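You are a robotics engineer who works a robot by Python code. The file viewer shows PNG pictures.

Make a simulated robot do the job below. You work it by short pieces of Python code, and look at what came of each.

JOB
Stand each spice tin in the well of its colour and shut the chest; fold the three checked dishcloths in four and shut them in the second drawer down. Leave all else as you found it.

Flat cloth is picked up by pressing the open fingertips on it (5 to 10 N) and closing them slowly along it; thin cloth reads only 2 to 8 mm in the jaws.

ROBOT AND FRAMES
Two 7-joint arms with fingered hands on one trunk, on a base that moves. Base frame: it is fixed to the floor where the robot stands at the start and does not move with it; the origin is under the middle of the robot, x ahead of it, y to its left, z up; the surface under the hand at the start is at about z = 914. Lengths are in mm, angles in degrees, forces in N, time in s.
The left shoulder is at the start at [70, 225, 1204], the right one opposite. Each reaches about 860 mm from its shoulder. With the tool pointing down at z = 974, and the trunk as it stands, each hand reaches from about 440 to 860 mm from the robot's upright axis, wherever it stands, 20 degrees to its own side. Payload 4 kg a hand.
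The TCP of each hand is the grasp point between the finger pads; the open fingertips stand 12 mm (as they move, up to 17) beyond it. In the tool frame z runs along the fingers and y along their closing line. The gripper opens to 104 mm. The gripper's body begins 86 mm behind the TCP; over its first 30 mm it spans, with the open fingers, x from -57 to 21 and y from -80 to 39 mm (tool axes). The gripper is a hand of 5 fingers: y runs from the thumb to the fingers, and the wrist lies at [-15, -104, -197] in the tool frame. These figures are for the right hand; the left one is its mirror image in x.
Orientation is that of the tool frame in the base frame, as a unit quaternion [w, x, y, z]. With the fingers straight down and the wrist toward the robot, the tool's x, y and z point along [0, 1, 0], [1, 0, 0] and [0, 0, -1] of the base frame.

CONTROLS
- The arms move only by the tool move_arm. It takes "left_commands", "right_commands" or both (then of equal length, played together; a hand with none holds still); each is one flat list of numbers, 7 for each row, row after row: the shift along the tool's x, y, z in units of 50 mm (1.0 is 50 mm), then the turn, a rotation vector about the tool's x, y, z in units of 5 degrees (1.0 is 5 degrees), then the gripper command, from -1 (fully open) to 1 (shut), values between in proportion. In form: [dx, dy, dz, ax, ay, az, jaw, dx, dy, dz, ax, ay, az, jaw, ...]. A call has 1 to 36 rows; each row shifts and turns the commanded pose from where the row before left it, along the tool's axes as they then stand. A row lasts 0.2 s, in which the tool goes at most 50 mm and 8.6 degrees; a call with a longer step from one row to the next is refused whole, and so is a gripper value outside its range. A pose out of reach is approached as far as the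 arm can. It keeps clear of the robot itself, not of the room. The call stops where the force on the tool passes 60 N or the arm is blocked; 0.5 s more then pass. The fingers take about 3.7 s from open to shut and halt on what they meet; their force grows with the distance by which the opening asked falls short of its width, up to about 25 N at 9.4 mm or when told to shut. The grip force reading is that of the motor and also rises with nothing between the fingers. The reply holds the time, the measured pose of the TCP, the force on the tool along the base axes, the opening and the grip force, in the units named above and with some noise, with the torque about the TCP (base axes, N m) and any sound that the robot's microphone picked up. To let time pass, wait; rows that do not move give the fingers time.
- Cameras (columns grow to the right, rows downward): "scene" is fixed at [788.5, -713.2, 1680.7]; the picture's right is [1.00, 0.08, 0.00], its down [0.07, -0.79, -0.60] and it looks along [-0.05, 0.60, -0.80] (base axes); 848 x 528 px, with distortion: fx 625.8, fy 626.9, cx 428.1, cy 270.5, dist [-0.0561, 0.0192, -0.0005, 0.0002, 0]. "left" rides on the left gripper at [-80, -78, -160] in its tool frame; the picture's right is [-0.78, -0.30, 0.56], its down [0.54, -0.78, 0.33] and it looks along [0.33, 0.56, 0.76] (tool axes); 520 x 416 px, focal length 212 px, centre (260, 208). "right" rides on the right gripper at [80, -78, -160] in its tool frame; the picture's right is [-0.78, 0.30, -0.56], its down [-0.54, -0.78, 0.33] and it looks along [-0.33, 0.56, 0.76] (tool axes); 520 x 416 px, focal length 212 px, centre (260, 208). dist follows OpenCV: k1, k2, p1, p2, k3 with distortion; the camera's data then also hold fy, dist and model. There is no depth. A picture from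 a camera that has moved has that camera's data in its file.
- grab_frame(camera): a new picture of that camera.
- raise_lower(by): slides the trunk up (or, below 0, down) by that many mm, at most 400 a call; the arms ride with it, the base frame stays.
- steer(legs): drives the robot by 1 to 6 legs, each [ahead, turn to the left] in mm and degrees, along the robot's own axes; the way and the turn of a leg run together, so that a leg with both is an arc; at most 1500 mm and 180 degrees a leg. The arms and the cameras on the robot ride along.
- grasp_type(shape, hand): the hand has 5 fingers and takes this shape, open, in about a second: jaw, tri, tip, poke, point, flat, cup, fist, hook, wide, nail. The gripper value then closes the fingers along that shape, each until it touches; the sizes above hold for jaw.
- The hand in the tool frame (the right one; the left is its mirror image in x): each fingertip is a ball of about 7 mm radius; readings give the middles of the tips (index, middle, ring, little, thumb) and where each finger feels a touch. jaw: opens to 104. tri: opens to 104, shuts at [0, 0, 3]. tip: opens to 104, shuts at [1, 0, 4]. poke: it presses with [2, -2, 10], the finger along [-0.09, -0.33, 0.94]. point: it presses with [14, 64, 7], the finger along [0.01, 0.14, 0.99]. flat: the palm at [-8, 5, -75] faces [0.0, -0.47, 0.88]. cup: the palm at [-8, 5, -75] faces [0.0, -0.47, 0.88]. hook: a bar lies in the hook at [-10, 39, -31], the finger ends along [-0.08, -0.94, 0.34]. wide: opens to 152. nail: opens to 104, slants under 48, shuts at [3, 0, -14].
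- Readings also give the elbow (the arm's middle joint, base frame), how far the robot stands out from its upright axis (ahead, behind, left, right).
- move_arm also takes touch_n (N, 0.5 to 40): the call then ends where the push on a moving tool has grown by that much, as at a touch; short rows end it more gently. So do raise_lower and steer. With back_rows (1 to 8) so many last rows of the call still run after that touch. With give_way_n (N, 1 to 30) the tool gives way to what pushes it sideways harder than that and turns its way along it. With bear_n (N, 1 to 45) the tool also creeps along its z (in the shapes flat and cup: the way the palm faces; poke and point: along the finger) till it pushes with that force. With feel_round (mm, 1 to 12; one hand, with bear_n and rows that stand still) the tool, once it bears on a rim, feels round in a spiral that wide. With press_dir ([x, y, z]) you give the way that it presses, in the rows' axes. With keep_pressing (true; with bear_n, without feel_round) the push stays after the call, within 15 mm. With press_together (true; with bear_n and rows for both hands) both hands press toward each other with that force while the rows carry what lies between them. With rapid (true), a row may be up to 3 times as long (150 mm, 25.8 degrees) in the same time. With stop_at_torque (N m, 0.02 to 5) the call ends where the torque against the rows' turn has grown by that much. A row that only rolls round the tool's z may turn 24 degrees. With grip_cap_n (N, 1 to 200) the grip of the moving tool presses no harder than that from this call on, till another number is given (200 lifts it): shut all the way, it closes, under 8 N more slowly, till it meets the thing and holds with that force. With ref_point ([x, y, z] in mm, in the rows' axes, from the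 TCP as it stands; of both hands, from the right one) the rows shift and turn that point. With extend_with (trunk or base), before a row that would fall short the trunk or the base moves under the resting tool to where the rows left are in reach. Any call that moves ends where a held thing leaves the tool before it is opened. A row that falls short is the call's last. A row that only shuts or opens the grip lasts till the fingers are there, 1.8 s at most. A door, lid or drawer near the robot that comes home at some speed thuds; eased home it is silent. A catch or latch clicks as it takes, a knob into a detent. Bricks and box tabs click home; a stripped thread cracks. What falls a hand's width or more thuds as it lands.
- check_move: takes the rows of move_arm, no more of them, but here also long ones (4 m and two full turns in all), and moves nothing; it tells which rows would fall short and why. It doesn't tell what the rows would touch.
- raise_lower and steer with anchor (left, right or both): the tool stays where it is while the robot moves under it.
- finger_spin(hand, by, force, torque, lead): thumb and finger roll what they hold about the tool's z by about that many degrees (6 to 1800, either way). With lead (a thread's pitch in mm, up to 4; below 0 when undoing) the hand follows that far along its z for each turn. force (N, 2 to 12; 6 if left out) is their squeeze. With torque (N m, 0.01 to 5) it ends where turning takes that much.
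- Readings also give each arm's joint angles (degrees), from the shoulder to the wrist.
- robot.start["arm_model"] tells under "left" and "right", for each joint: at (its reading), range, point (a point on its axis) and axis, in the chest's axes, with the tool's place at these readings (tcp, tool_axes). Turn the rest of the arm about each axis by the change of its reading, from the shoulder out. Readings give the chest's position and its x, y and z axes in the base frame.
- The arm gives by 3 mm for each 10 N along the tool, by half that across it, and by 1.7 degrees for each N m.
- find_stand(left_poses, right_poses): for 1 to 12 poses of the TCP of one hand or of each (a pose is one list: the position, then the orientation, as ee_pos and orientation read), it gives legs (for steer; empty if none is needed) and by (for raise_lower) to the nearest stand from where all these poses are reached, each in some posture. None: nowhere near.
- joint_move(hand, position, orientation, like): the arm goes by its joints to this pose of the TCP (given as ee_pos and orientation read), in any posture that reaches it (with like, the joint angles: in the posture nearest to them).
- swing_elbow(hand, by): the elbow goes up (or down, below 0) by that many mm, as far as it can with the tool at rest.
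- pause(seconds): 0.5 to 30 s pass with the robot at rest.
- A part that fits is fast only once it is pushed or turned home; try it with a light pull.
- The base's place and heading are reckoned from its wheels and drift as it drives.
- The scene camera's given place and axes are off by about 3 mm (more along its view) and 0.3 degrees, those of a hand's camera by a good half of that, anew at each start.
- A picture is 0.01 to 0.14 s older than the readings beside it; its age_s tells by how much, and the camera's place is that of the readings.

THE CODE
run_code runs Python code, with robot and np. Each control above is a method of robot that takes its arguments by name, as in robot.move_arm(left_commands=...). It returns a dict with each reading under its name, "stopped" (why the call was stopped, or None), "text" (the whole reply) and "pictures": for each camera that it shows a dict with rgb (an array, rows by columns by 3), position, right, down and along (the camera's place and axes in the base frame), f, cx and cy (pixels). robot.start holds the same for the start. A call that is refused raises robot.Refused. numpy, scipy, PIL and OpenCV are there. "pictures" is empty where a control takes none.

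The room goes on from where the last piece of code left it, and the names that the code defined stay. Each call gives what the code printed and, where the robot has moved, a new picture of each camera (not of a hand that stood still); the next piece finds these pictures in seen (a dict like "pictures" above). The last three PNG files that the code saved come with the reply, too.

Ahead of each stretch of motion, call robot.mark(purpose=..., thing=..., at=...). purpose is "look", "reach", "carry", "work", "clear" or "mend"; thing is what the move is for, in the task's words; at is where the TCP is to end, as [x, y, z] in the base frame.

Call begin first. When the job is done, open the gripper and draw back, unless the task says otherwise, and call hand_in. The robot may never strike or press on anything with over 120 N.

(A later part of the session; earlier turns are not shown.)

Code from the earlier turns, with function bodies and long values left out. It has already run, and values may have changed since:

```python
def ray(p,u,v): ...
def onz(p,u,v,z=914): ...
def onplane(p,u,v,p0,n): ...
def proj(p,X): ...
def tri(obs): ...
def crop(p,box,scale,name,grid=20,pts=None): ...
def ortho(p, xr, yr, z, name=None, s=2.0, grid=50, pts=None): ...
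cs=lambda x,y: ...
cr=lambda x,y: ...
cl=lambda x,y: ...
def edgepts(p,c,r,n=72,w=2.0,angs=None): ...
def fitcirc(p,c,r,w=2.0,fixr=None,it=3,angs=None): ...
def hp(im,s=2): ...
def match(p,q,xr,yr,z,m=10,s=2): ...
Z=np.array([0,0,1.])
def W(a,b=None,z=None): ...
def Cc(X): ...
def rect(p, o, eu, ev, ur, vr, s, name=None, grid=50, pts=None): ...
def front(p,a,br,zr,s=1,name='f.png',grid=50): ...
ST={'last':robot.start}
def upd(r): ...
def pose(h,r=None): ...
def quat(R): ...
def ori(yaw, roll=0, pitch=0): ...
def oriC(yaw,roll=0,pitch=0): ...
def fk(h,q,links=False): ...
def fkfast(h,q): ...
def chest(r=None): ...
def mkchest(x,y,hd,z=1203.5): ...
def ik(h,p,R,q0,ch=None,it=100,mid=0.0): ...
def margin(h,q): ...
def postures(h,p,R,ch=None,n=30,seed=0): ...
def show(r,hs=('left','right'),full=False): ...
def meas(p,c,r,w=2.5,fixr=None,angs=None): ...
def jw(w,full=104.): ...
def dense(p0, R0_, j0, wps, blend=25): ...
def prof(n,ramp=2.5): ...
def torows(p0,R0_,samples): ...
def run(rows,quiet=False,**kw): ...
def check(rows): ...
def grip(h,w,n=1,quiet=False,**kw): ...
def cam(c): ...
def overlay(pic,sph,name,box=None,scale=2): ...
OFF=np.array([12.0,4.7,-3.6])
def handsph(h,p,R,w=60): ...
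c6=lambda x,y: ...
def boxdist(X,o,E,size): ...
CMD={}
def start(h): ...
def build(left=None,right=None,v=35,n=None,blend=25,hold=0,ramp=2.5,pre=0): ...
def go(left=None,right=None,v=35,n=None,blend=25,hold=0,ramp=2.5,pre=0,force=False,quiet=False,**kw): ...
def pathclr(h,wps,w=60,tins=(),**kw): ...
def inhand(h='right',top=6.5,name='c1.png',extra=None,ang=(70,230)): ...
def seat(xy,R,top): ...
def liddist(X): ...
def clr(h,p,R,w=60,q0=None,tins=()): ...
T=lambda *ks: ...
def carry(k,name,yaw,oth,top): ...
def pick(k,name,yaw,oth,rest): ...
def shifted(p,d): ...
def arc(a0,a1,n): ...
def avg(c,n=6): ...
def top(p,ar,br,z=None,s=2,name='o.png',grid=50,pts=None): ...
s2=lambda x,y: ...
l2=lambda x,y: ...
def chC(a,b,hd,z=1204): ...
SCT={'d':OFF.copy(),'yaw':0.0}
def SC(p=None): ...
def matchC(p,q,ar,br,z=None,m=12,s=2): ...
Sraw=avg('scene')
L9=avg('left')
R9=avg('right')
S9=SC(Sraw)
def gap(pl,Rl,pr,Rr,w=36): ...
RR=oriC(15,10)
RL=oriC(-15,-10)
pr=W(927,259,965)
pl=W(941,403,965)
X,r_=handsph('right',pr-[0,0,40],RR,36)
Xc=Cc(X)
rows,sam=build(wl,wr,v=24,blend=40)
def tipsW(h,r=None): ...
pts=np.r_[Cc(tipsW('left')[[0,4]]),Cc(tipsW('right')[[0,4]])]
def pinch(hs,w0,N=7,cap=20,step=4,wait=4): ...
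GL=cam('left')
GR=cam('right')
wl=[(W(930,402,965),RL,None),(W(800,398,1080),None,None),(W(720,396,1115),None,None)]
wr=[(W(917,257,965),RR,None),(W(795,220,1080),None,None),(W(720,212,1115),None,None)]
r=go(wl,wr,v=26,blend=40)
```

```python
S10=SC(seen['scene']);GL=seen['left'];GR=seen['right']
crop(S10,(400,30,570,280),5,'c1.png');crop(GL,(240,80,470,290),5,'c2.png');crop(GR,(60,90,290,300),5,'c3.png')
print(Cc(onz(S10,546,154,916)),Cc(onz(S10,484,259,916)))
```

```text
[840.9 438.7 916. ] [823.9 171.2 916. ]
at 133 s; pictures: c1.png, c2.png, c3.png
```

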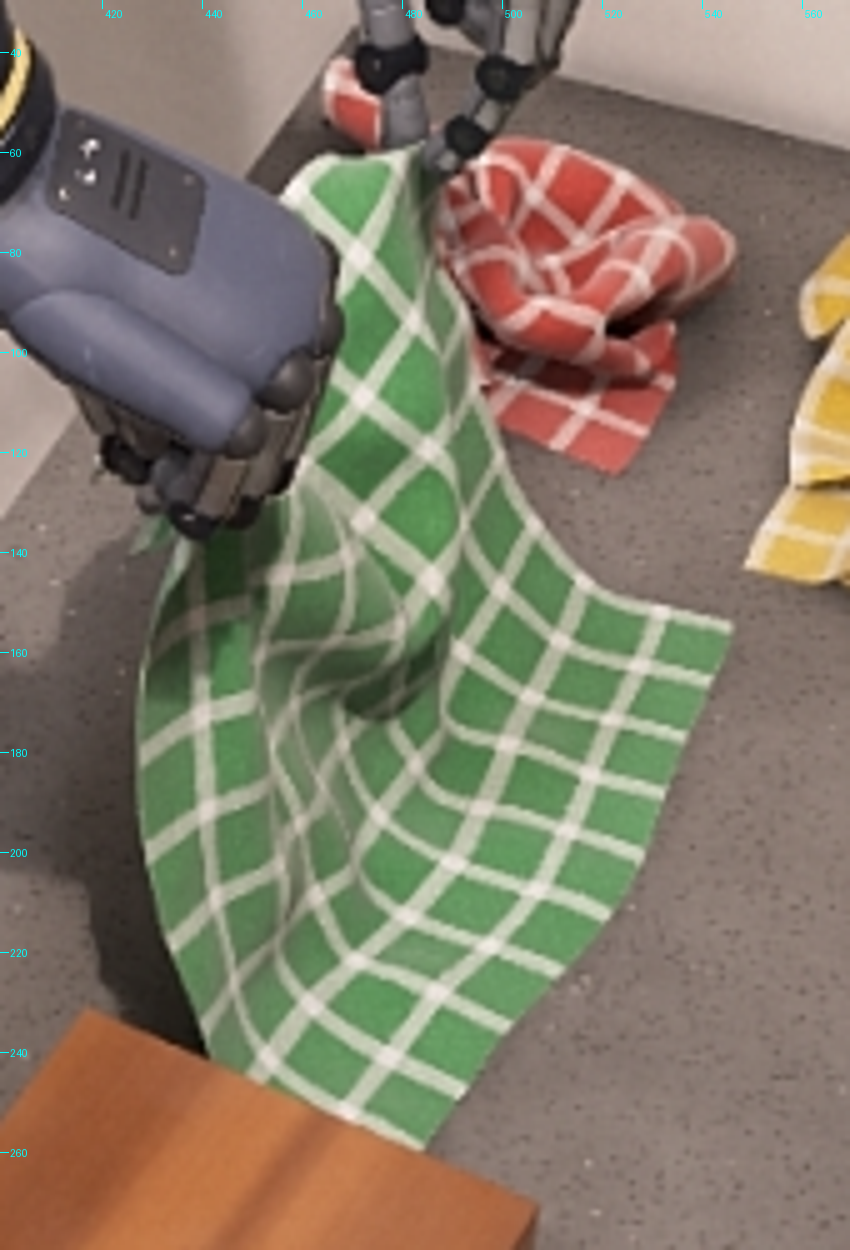

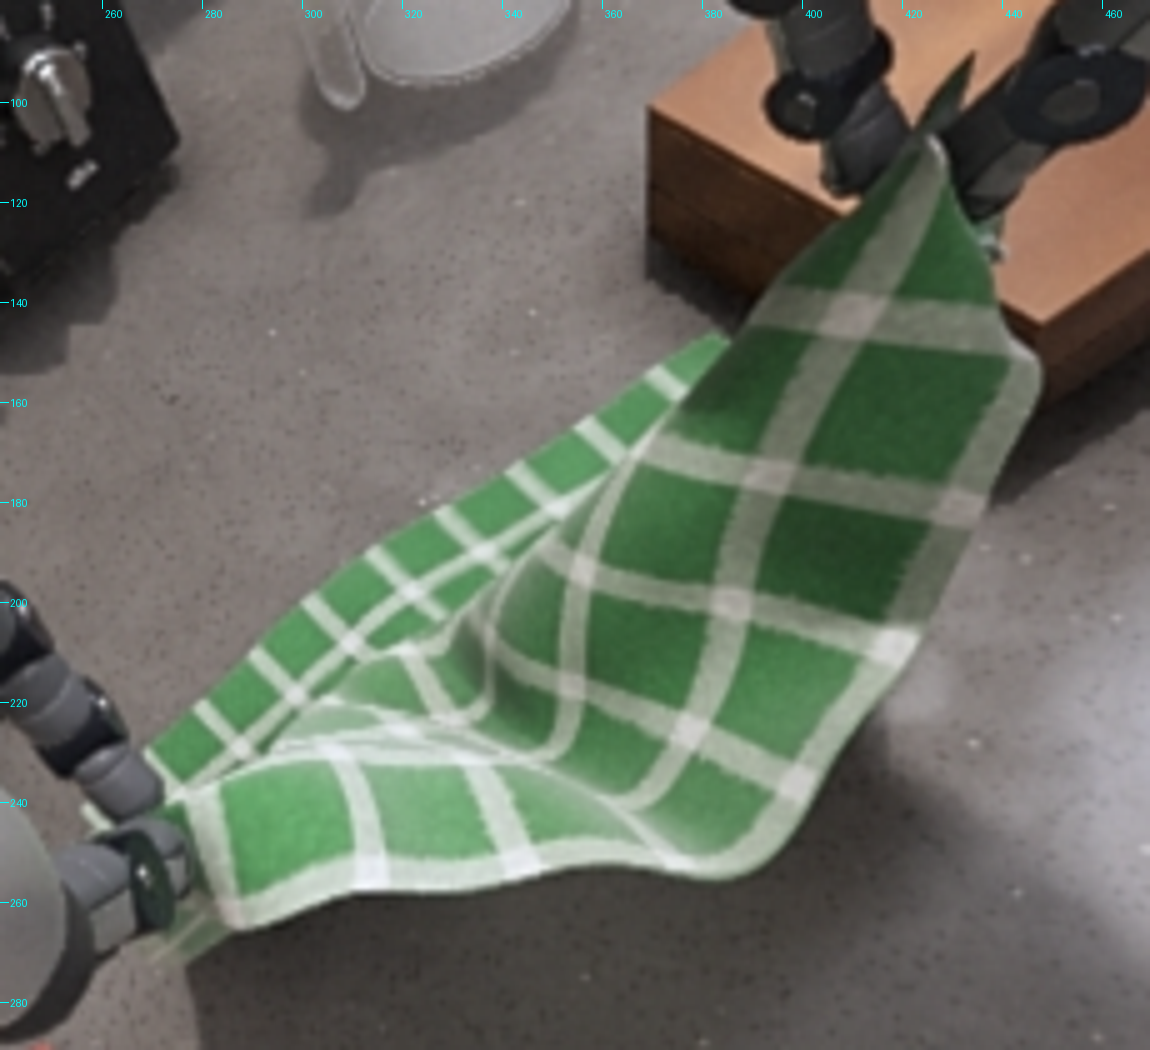

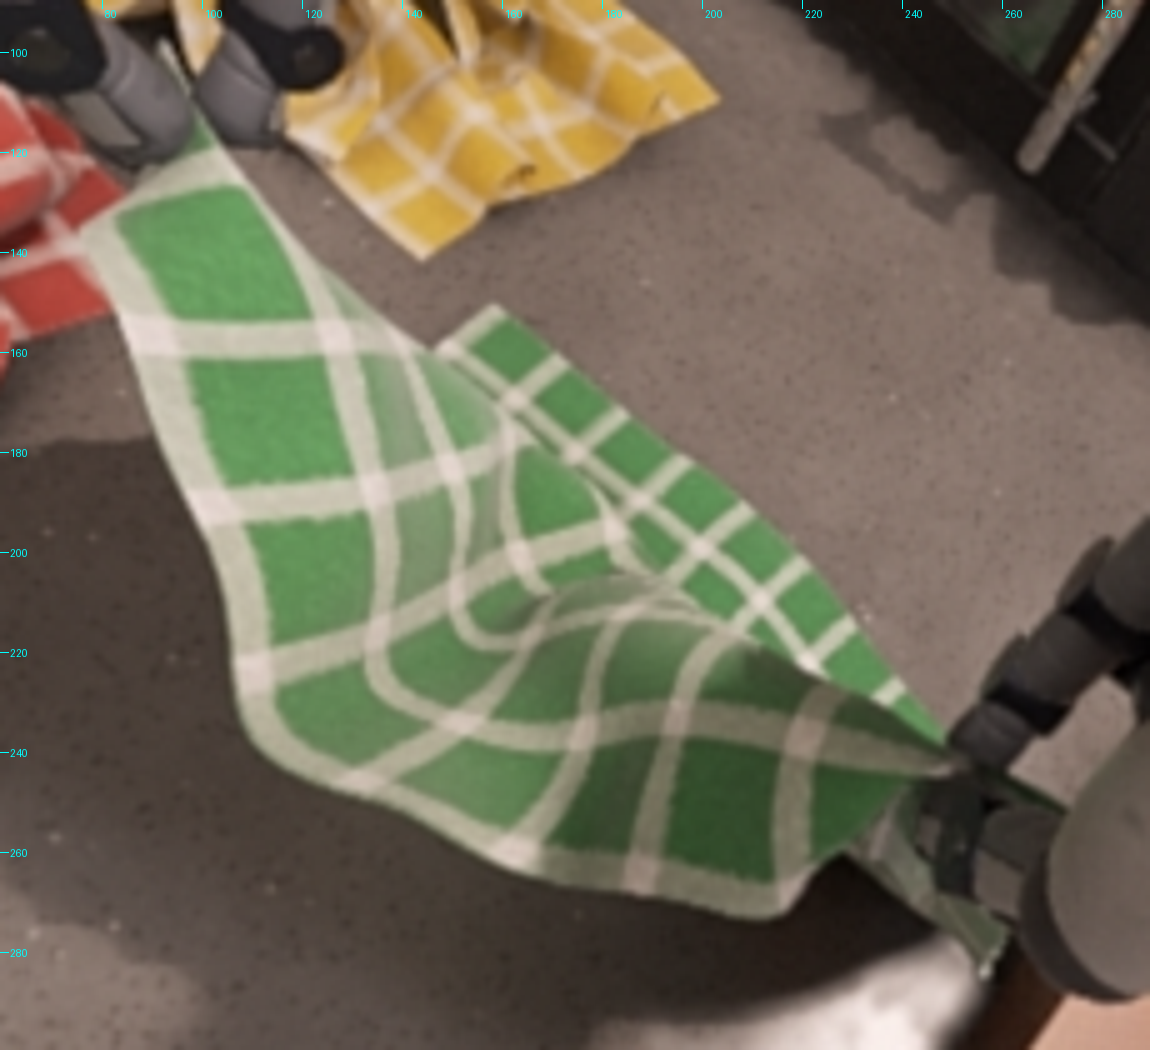

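```python
gl=lambda x,y:(240+x/5-.5,80+y/5-.5); gr=lambda x,y:(60+x/5-.5,90+y/5-.5)
pts={}
for nm,a,b in (('u1',(200,797),(222,165)),('u2',(337,750),(328,338)),('u3',(478,762),(380,490)),('u5',(690,735),(468,722)),('u6',(733,603),(585,735)),('u7',(772,472),(681,712)),('u8',(860,315),(803,735))):
    X,e=tri([(GL,*gl(*a)),(GR,*gr(*b))]); pts[nm]=X; print(nm,Cc(X),e)
print([round(np.linalg.norm(pts[a]-pts[b]),1) for a,b in (('u1','u2'),('u2','u3'),('u5','u6'),('u6','u7'),('u7','u8'))])
tl=tipsW('left')[[0,4]].mean(0);tr_=tipsW('right')[[0,4]].mean(0)
print(np.linalg.norm(tl-pts['u1']),np.linalg.norm(tr_-pts['u8']),Cc(tl),Cc(tr_))
RR0=oriC(15,0);RL0=oriC(-15,0)
for z in (1150,1200):
    rows,sam=build([(W(620,428,z),RL0,None)],[(W(620,180,z),RR0,None)],v=26); print(z,check(rows))
```

```text
u1 [ 718.6  381.3 1110.4] [0.4, 0.4]
u2 [ 715.7  356.8 1092.1] [0.3, 0.3]
u3 [ 705.3  336.8 1071.6] [1.6, 1.6]
u5 [ 689.7  298.  1043.5] [1.2, 1.2]
u6 [ 699.3  276.7 1059.8] [0.4, 0.4]
u7 [ 705.8  263.4 1086.4] [0.9, 0.9]
u8 [ 709.2  243.4 1107.4] [0.9, 0.9]
[np.float64(30.7), np.float64(30.4), np.float64(28.5), np.float64(30.4), np.float64(29.2)]
15.128992294919016 31.731263342983155 [ 723.3  395.4 1107.8] [ 722.4  214.6 1108.1]
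1150 True
1200 True
at 133 s; pictures: scene
```

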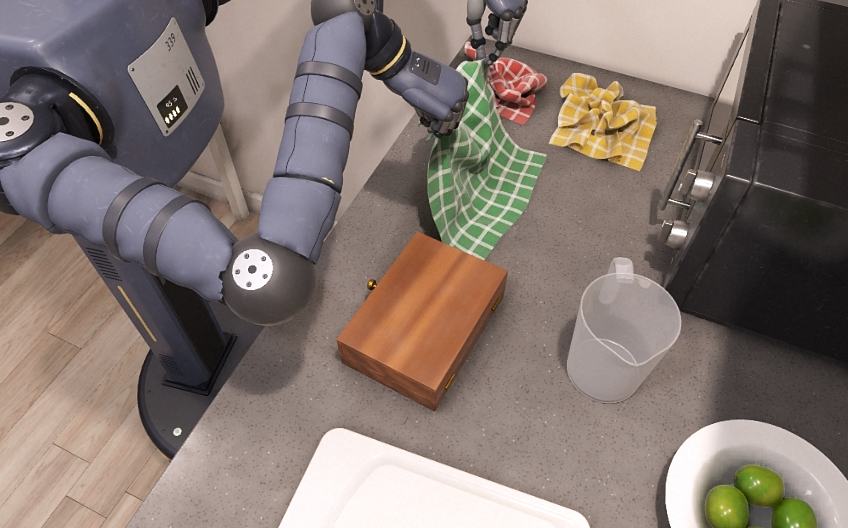

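```python
wl=[(W(680,428,1165),RL0,None),(W(612,431,1203),None,None)]
wr=[(W(680,184,1165),RR0,None),(W(612,181,1203),None,None)]
r=go(wl,wr,v=20,blend=40)
S10=SC(); crop(S10,(300,0,520,280),4,'c1.png')
```

```text
t 135.0 stopped: None
 left: xyz[ 718.9  209.3 1203. ] C[ 611.6  431.9 1203. ] w=7.8 gf=20.3 F=[-1.4, 0.5, -1.8] T=[-0.09, -0.31, -0.04] q=[ 86.  73. -43. 122.  96. -93.  26.] elbC=[ 334.  643. 1211.]
 right: xyz[ 637.5  -27.5 1202.3] C[ 611.7  181.5 1202.3] w=7.0 gf=9.2 F=[-0.5, 0.1, -2.7] T=[0.21, -0.14, -0.15] q=[122.  15. -78. 118.  89. -98.  98.] elbC=[ 637. -146. 1377.]
  | left joints allow a turn about the tool's z of: [180.0, -160.0]
  | right joints allow a turn about the tool's z of: [110.0, -230.0]
at 136 s; pictures: scene, right, left, c1.png
```

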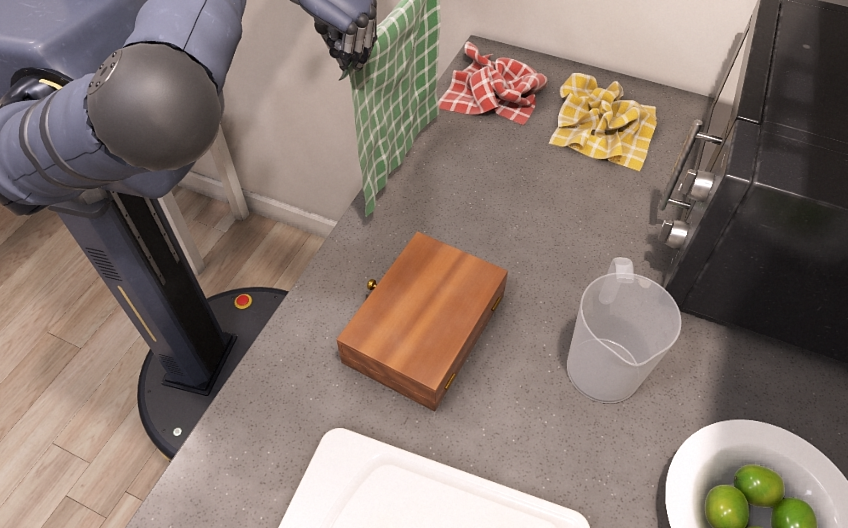

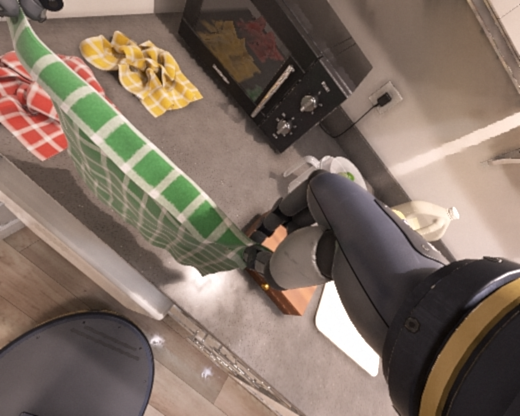

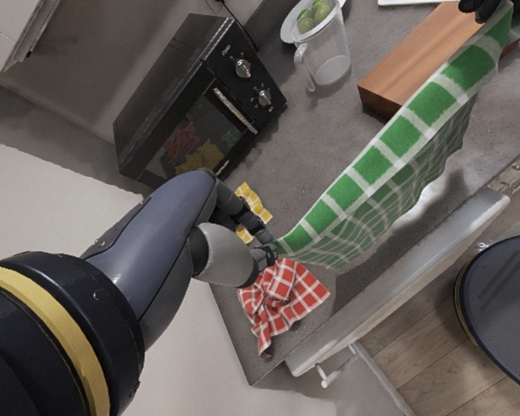

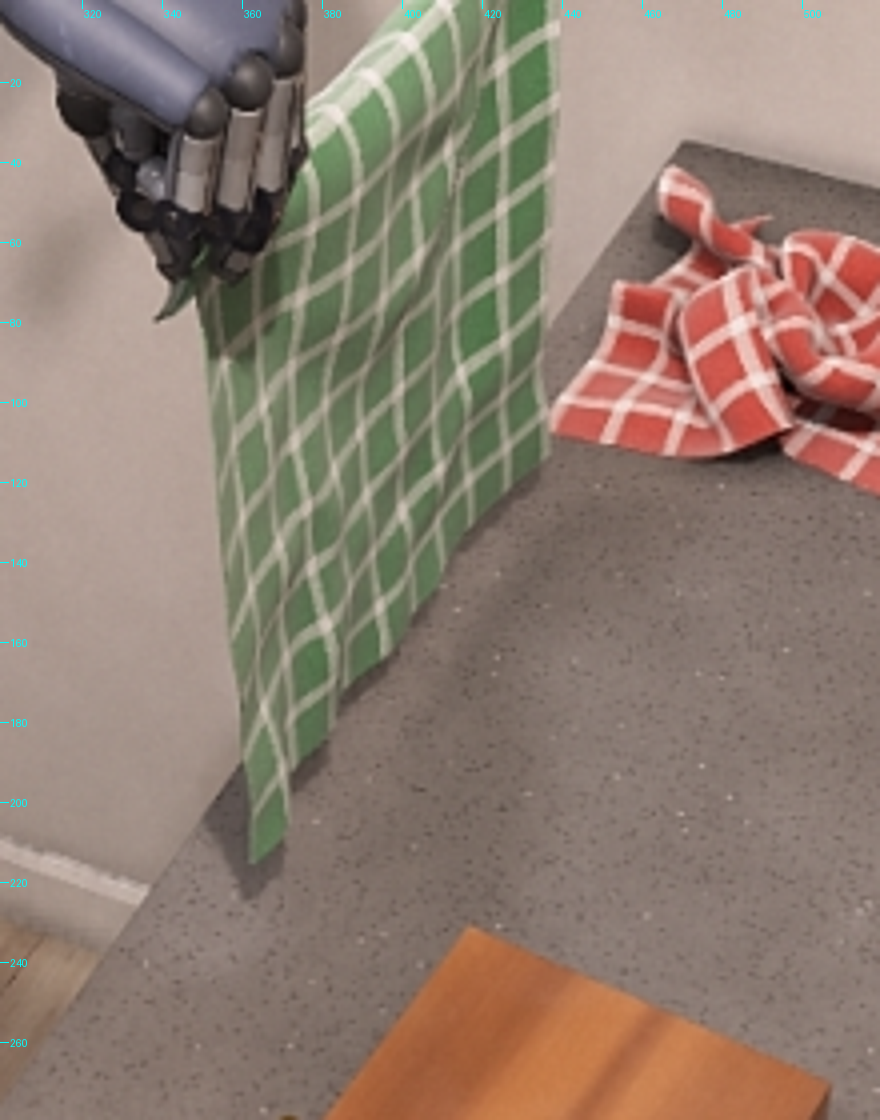

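```python
def both(path,bl,br,**kw):
    return go([(W(a,bl,z),None,None) for a,z in path],[(W(a,br,z),None,None) for a,z in path],**kw)
r=both([(622,1184),(680,1148),(790,1055),(828,1032)],431,181,v=20,blend=20)
S11=SC(); GL=cam('left');GR=cam('right')
top(S11,(560,900),(100,500),s=2.5,name='c1.png'); top(GL,(560,900),(100,500),s=2.5,name='c2.png')
```

```text
t 141.4 stopped: None
 left: xyz[ 922.8  137.5 1031.2] C[ 827.8  430.4 1031.2] w=7.8 gf=19.7 F=[-1.1, 1.2, -0.1] T=[-0.24, -0.21, -0.06] q=[ 72.  49. -58.  91.  70. -71.  12.] elbC=[ 455.  588. 1141.]
 right: xyz[ 842.   -99.7 1032.7] C[ 828.6  179.9 1032.7] w=7.0 gf=9.6 F=[-1.4, -0.1, -1.3] T=[0.09, -0.25, -0.08] q=[ 99.  21. -97.  96.  62. -73.  76.] elbC=[ 680. -168. 1253.]
  | left joints allow a turn about the tool's z of: [100.0, -160.0]
  | right joints allow a turn about the tool's z of: [110.0, -140.0]
at 142 s; pictures: scene, right, left, c1.png, c2.png
```

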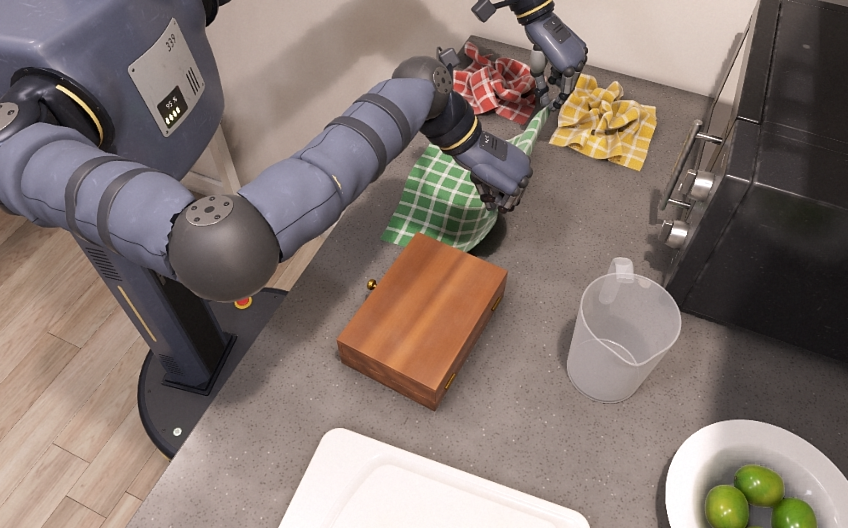

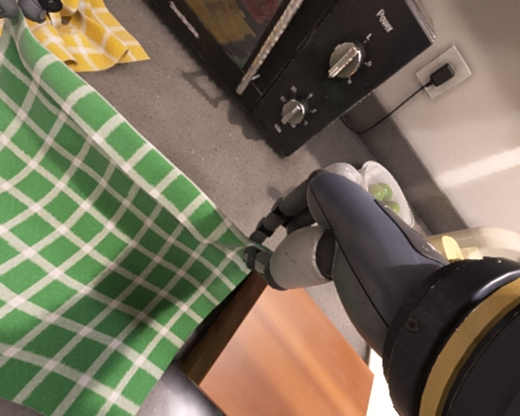

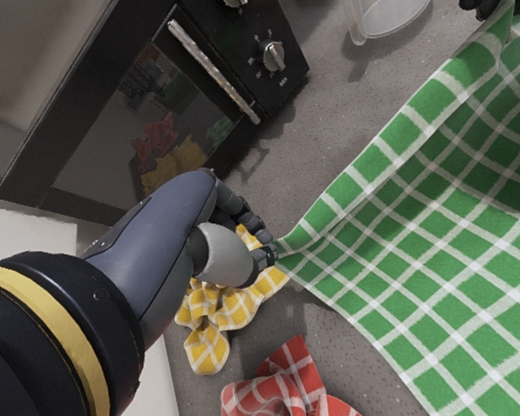

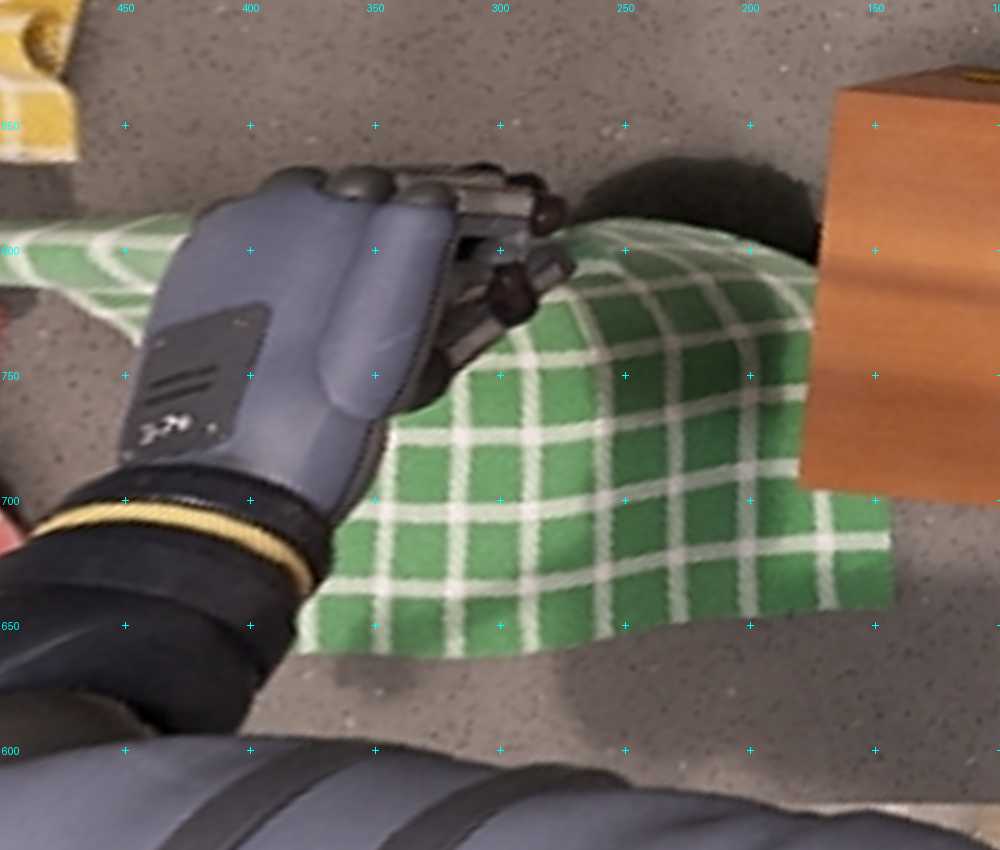

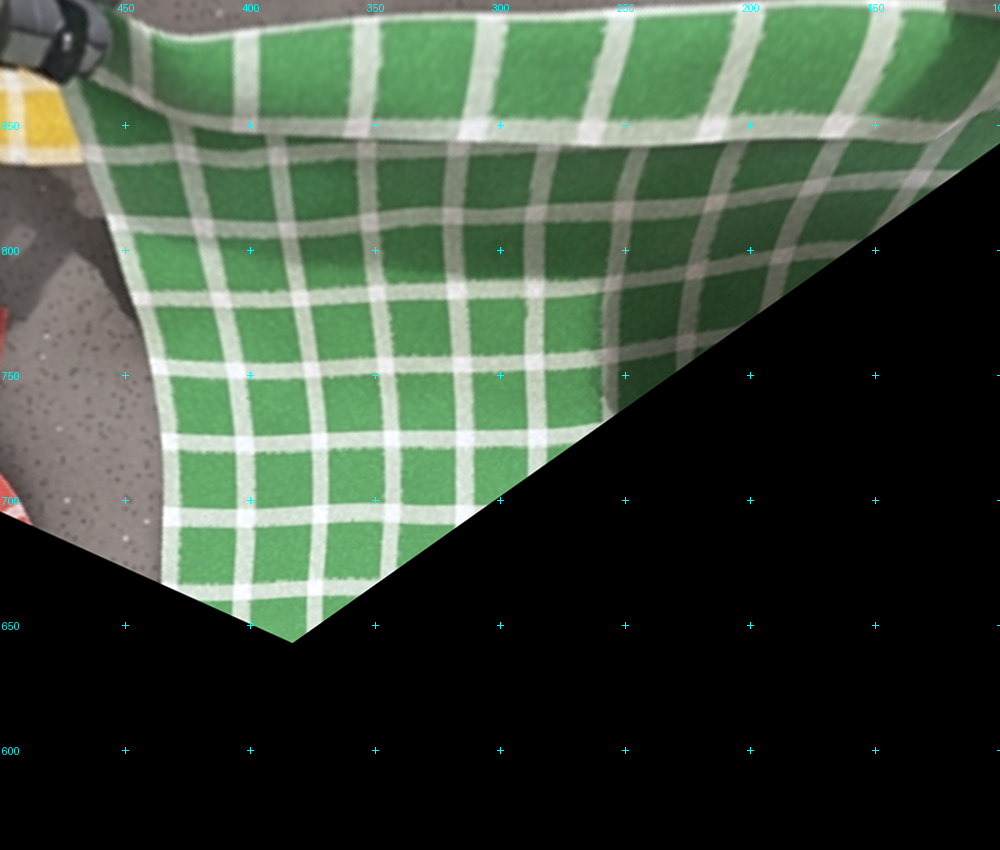

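```python
crop(GL,(250,0,520,290),4,'c1.png');crop(GR,(0,0,290,300),4,'c2.png')
```

```text
at 142 s; pictures: c1.png, c2.png
```

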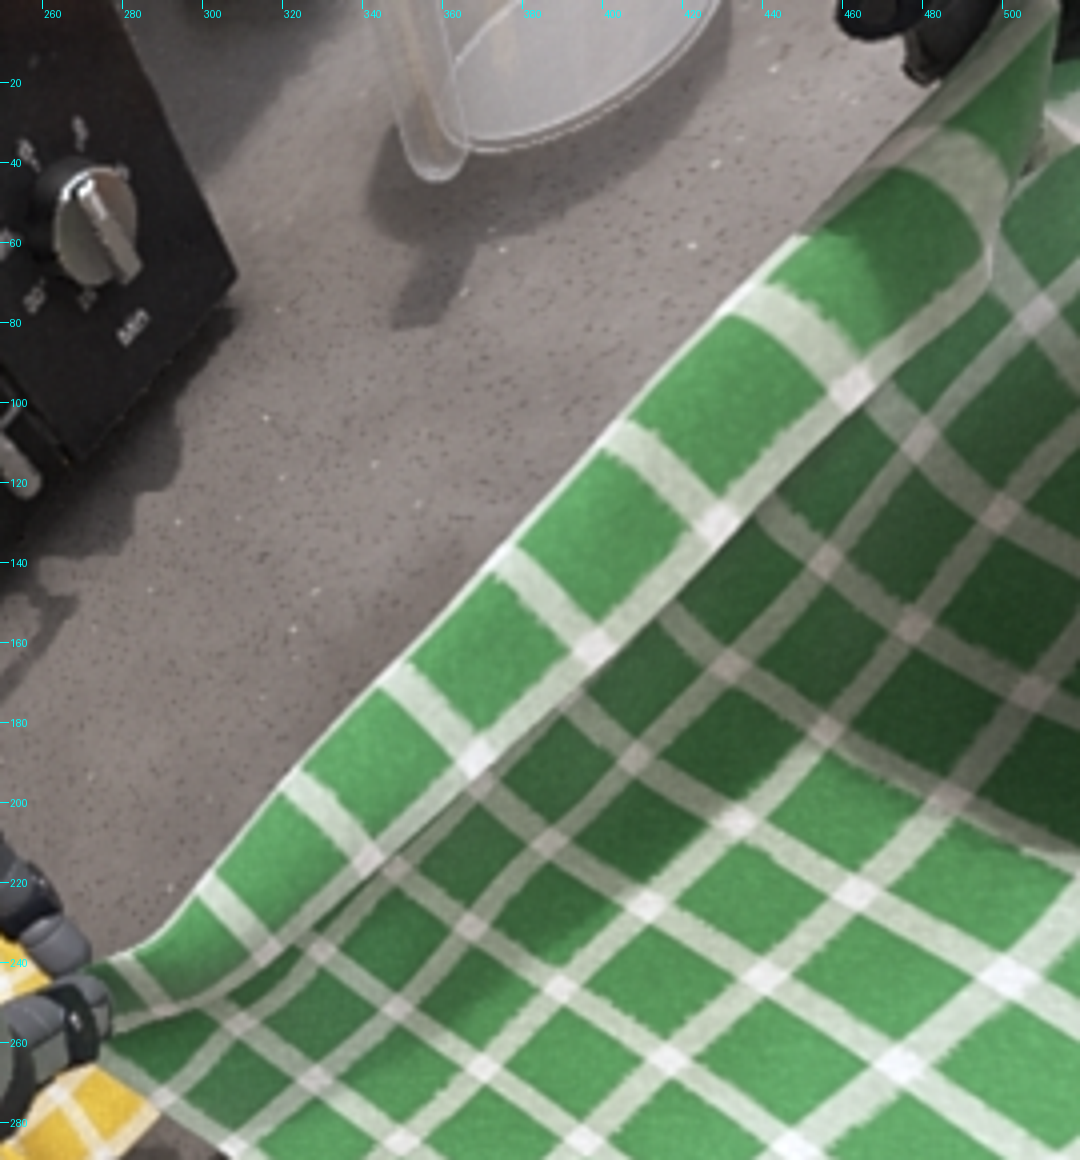

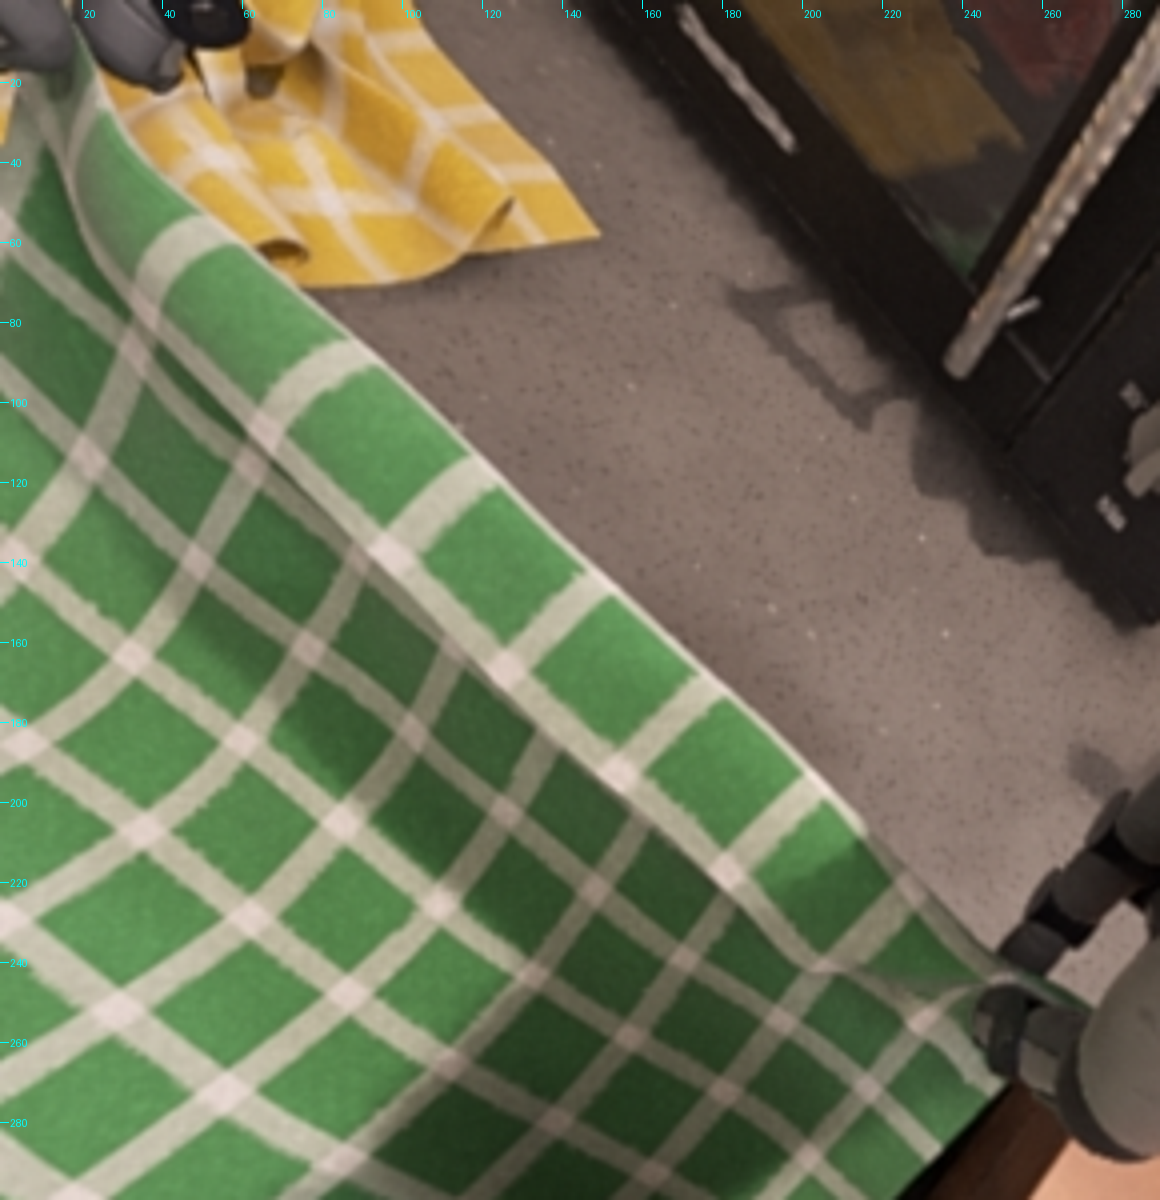

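```python
def handsph(h,p,R,w=60,shape=None):
    shape=shape or ST['last'][h+'_shape']
    sg=1 if h=='right' else -1; o=w/2+7
    S=[(-15,-104,-197,39),(-15,-78,-162,37),(-15,-64,-143,37),(0,-35,-110,22),(-32,-35,-110,22),(4,-10,-95,21),(-36,-10,-95,21),(6,15,-80,17),(-15,15,-80,17),(-42,10,-80,17),
       (2,-45,-95,18),(2,-50,-70,18),(1,-(o+50)/2-6,-35,11),(0,-o,3,8),(3,o,3,8),(5,o+9,-15,9),(6,(o+50)/2+6,-38,10),(85,-84,-170,21),(55,-82,-165,10)]
    if shape=='tip': S+=[(-9,22,-36,10),(-26,20,-40,10),(-41,12,-48,10),(-9,0,-36,9),(-25,-2,-42,9),(-38,-5,-50,9)]
    else: S+=[(x,o+dy,z+dz,9) for x,dz in ((-11,0),(-28,-4),(-43,-20)) for dy,z in ((0,4),(8,-16))]+[(x,(o+50)/2+6,-40,10) for x in (-11,-28,-43)]
    S=np.array(S,float);S[:,0]*=sg
    return S[:,:3]@R.T+p,S[:,3]
ch=[Cc(onz(S11,*uv,977.5)) for uv in ((417.5,231),(507,270.5),(435.5,389),(336.5,339.5))]; print(ch)
CH0=W(*ch[3][:2],914); e1=W(*(ch[2]-ch[3])); e2=W(*(ch[0]-ch[3])); CHs=(np.linalg.norm(e1),np.linalg.norm(e2),64); e2/=CHs[1]; e1=np.cross(e2,Z); CHE=np.stack([e1,e2,Z],1); print(CHs)
def chestclr(p,R,w=10,h='right'):
    X,r_=handsph(h,p,R,w); d=boxdist(X,CH0,CHE,CHs)-r_; return round(float(d.min()),1),int(d.argmin())
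overlay(S11,handsph('right',*pose('right'),2),'c1.png',(430,110,560,240),7)
for yaw in (0,8,15):
    for roll in (0,-10,-20):
        print(yaw,roll,chestclr(W(695,171,927),oriC(yaw,roll),2),chestclr(W(684,171,927),oriC(yaw,roll),24),round(gap(W(676,419,927),oriC(-15,0),W(695,171,927),oriC(yaw,roll))))
```

```text
[array([728.8, 133.6, 977.5]), array([873.8, 118. , 977.5]), array([854.5, -89.9, 977.5]), array([709.2, -77.2, 977.5])]
(np.float64(145.93713913913476), np.float64(211.75119627350958), 64)
0 0 (7.9, 20) (17.3, 20) 67
0 -10 (12.7, 21) (21.1, 20) 43
0 -20 (17.9, 21) (26.4, 20) 32
8 0 (6.0, 21) (15.8, 20) 76
8 -10 (9.3, 21) (19.6, 21) 50
8 -20 (16.8, 21) (25.4, 21) 35
15 0 (1.7, 21) (12.6, 21) 87
15 -10 (7.2, 21) (16.9, 21) 60
15 -20 (16.5, 21) (24.5, 21) 44
at 142 s; pictures: c1.png
```

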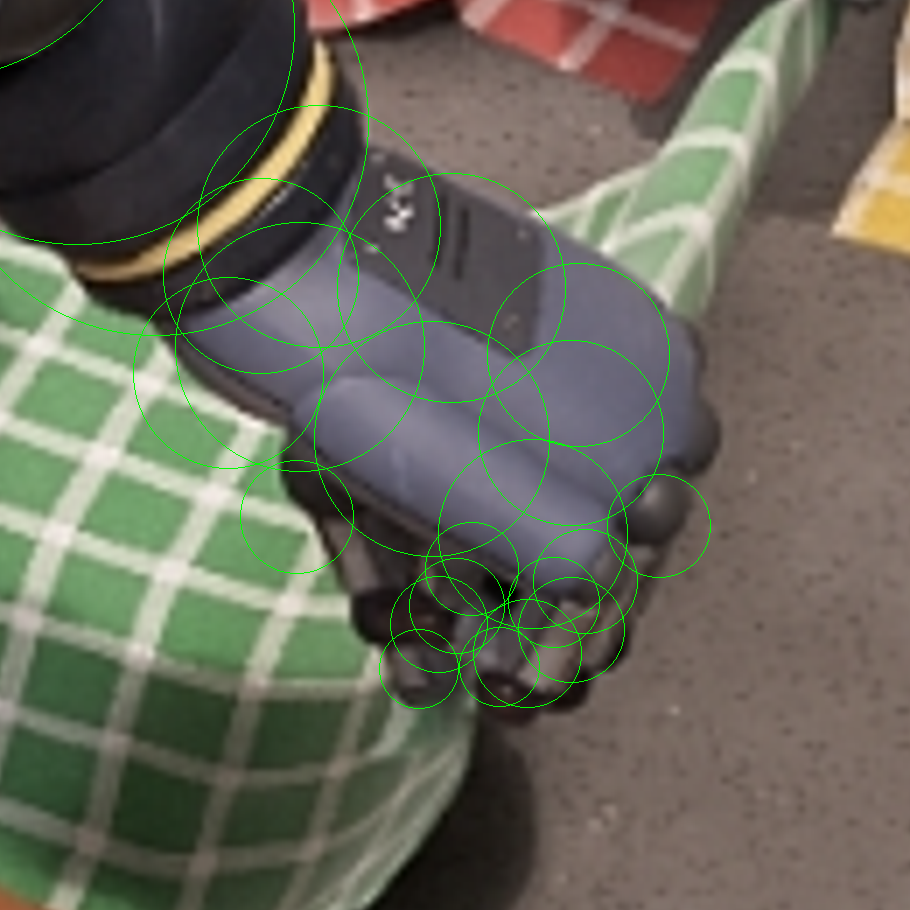

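```python
RRf=oriC(12,-20);RLf=oriC(-15,-8)
wl=[(W(745,422,1018),RLf,None),(W(688,420,975),None,None),(W(674,420,945),None,None),(W(674,420,933),None,None)]
wr=[(W(760,172,1020),RRf,None),(W(703,171,977),None,None),(W(691,171,945),None,None),(W(691,171,933),None,None)]
rows,sam=build(wl,wr,v=16,blend=20)
print([chestclr(p,R,2)[0] for p,R,_ in sam['right']],min(gap(a[0],a[1],b[0],b[1]) for a,b in zip(sam['left'],sam['right'])))
r=go(wl,wr,v=16,blend=20)
S11=SC(); GL=cam('left');GR=cam('right')
top(GL,(590,850),(100,500),s=2.5,name='c1.png',z=918); top(GR,(590,850),(100,500),s=2.5,name='c2.png',z=918)
```

```text
[64.8, 62.9, 60.3, 57.6, 55.0, 52.3, 49.7, 46.0, 40.6, 34.2, 31.0, 33.7, 36.4, 33.9, 27.6, 23.4, 21.5] 61.989817663901476
t 145.4 stopped: None
 left: xyz[773.7 177.6 933.8] C[673.7 419.8 933.8] w=7.8 gf=20.3 F=[0.0, 1.3, 0.3] T=[-0.17, -0.04, -0.13] q=[ 50.  73. -59. 119.  71. -51.  23.] elbC=[ 314.  640. 1142.]
 right: xyz[708.4 -62.7 932.8] C[690.2 171.3 932.8] w=7.2 gf=8.8 F=[-0.7, 1.0, -1.7] T=[-0.14, -0.13, -0.13] q=[  96.    4. -110.  109.   57.  -97.  100.] elbC=[ 681.  -70. 1231.]
  | left joints allow a turn about the tool's z of: [190.0, -140.0]
  | right joints allow a turn about the tool's z of: [80.0, -210.0]
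at 145 s; pictures: scene, right, left, c1.png, c2.png
```

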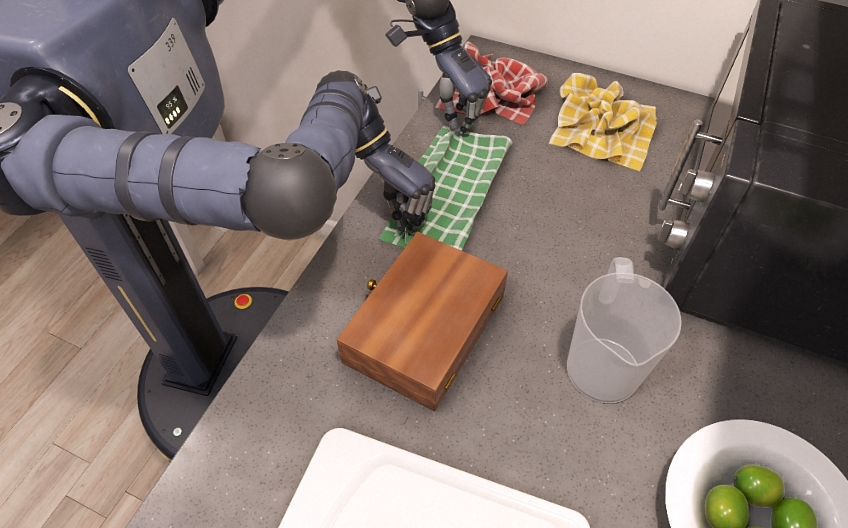

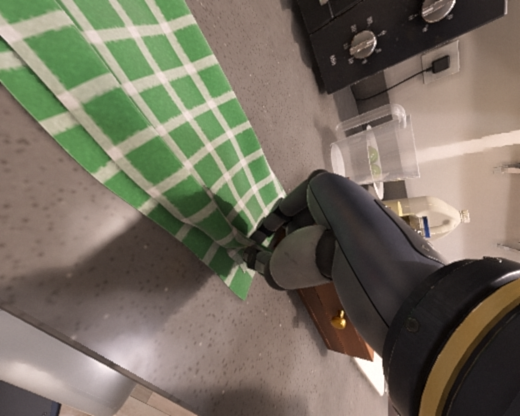

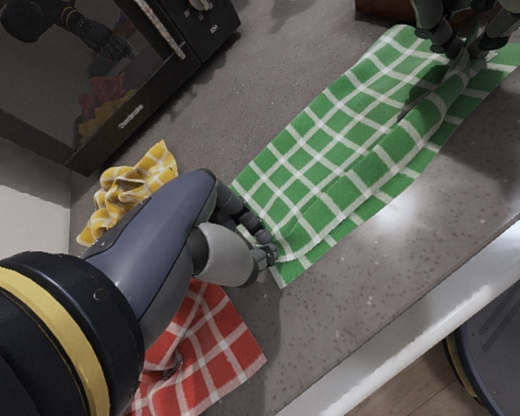

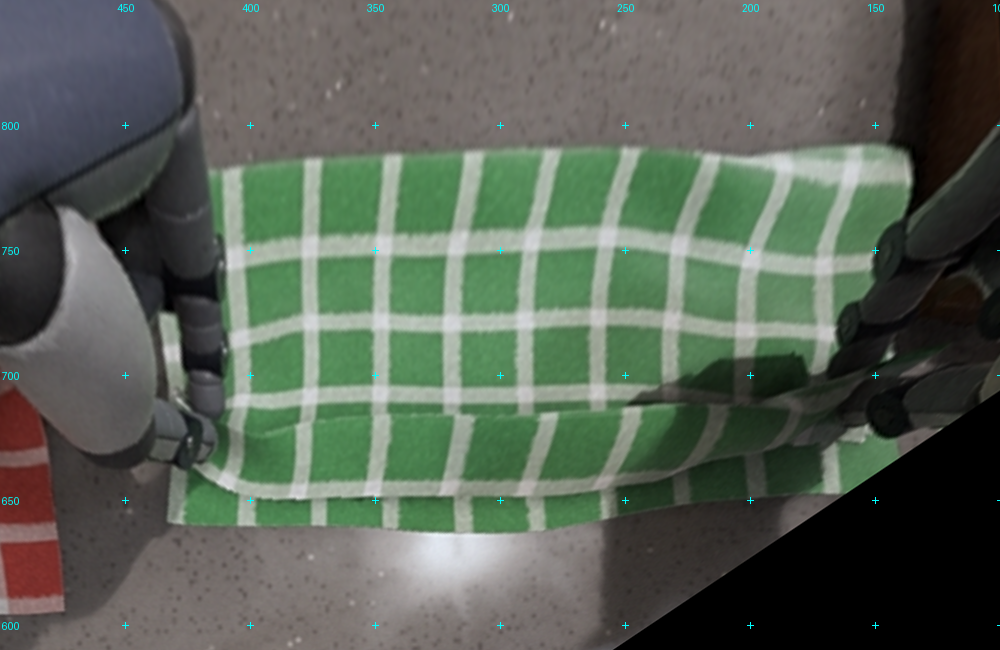

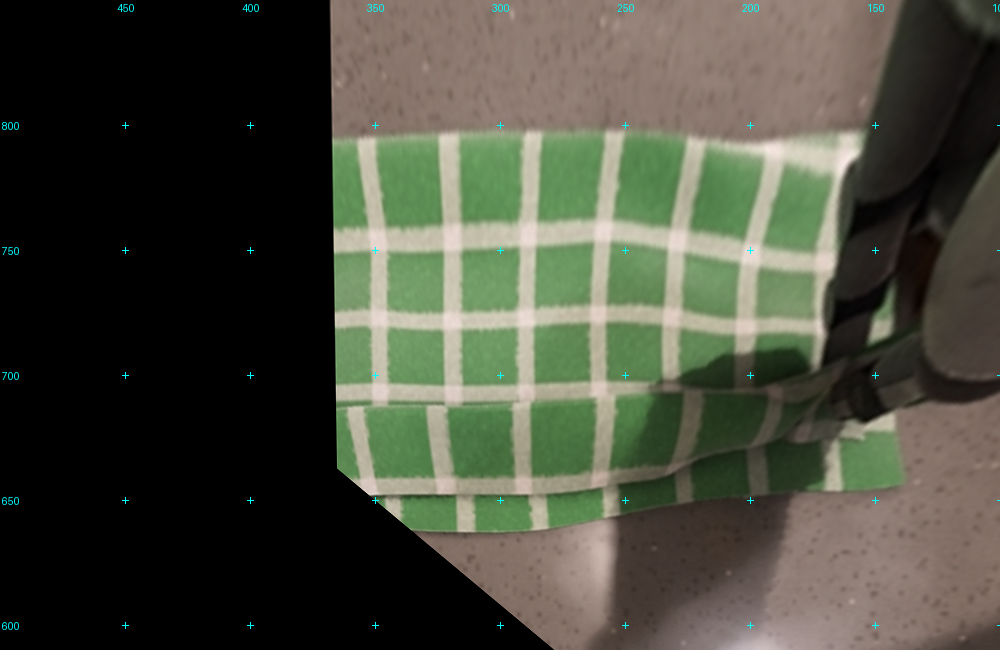

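```python
r=go([(W(674,419,926.5),None,None)],[(W(690,170,926.3),None,None)],v=4)
robot.mark(purpose='clear',thing='green dishcloth',at=list(map(float,W(685,170,1000))))
rows=[]
for w_ in (14,19,24,28,31): rows+=[0,0,0,0,0,0,jw(w_)]
r=run({'left':rows,'right':rows})
CMD.clear()
r=go([(W(674,419,960),None,None),(W(670,430,1040),None,None)],[(W(688,170,960),None,None),(W(670,160,1040),oriC(15,0),None)],v=22)
S11=SC(); GL=cam('left');GR=cam('right')
top(GL,(590,850),(100,500),s=2.5,name='c1.png',z=918); top(GR,(590,850),(100,500),s=2.5,name='c2.png',z=918)
```

```text
t 146.5 stopped: None
 left: xyz[774.1 177.4 927.4] C[674.2 419.8 927.4] w=7.8 gf=20.1 F=[0.2, -0.2, 2.0] T=[-0.02, -0.06, 0.0] q=[ 49.  73. -60. 119.  70. -50.  23.] elbC=[ 314.  639. 1139.]
 right: xyz[708.  -63.6 927.4] C[690.1 170.4 927.4] w=5.5 gf=16.5 F=[-0.1, 2.4, 2.1] T=[-0.18, -0.29, -0.22] q=[  95.    4. -110.  109.   56.  -96.  100.] elbC=[ 681.  -70. 1228.]
  | left joints allow a turn about the tool's z of: [190.0, -140.0]
  | right joints allow a turn about the tool's z of: [80.0, -210.0]
t 150.4 stopped: None
 left: xyz[774.3 177.5 928.3] C[674.3 419.9 928.3] w=31.8 gf=0.0 F=[-0.2, 1.8, 2.4] T=[-0.26, -0.15, -0.22] q=[ 49.  73. -60. 119.  70. -50.  23.] elbC=[ 313.  640. 1140.]
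 right: xyz[707.8 -63.4 928.1] C[689.9 170.5 928.1] w=31.8 gf=0.1 F=[-1.2, 1.2, -2.2] T=[-0.03, -0.54, -0.15] q=[  95.    4. -110.  109.   57.  -96.  100.] elbC=[ 681.  -70. 1228.]
  | left_mean force: [0.14, 1.01, 2.05]
  | right_mean force: [-1.05, 1.15, -2.07]
  | left joints allow a turn about the tool's z of: [190.0, -140.0]
  | right joints allow a turn about the tool's z of: [80.0, -210.0]
t 152.7 stopped: None
 left: xyz[ 773.6  188.2 1037.3] C[ 670.2  429.8 1037.3] w=28.8 gf=0.1 F=[-2.1, 1.8, -2.7] T=[-0.37, -0.42, -0.1] q=[ 60.  75. -51. 120.  84. -65.  21.] elbC=[ 314.  643. 1167.]
 right: xyz[ 685.7  -67.4 1038. ] C[ 670.3  159.5 1038. ] w=31.8 gf=0.1 F=[-0.5, -0.3, -1.7] T=[0.12, -0.2, 0.02] q=[102.  22. -95. 126.  62. -90. 101.] elbC=[ 677. -173. 1268.]
  | left joints allow a turn about the tool's z of: [190.0, -150.0]
  | right joints allow a turn about the tool's z of: [110.0, -250.0]
at 153 s; pictures: scene, right, left, c1.png, c2.png
```

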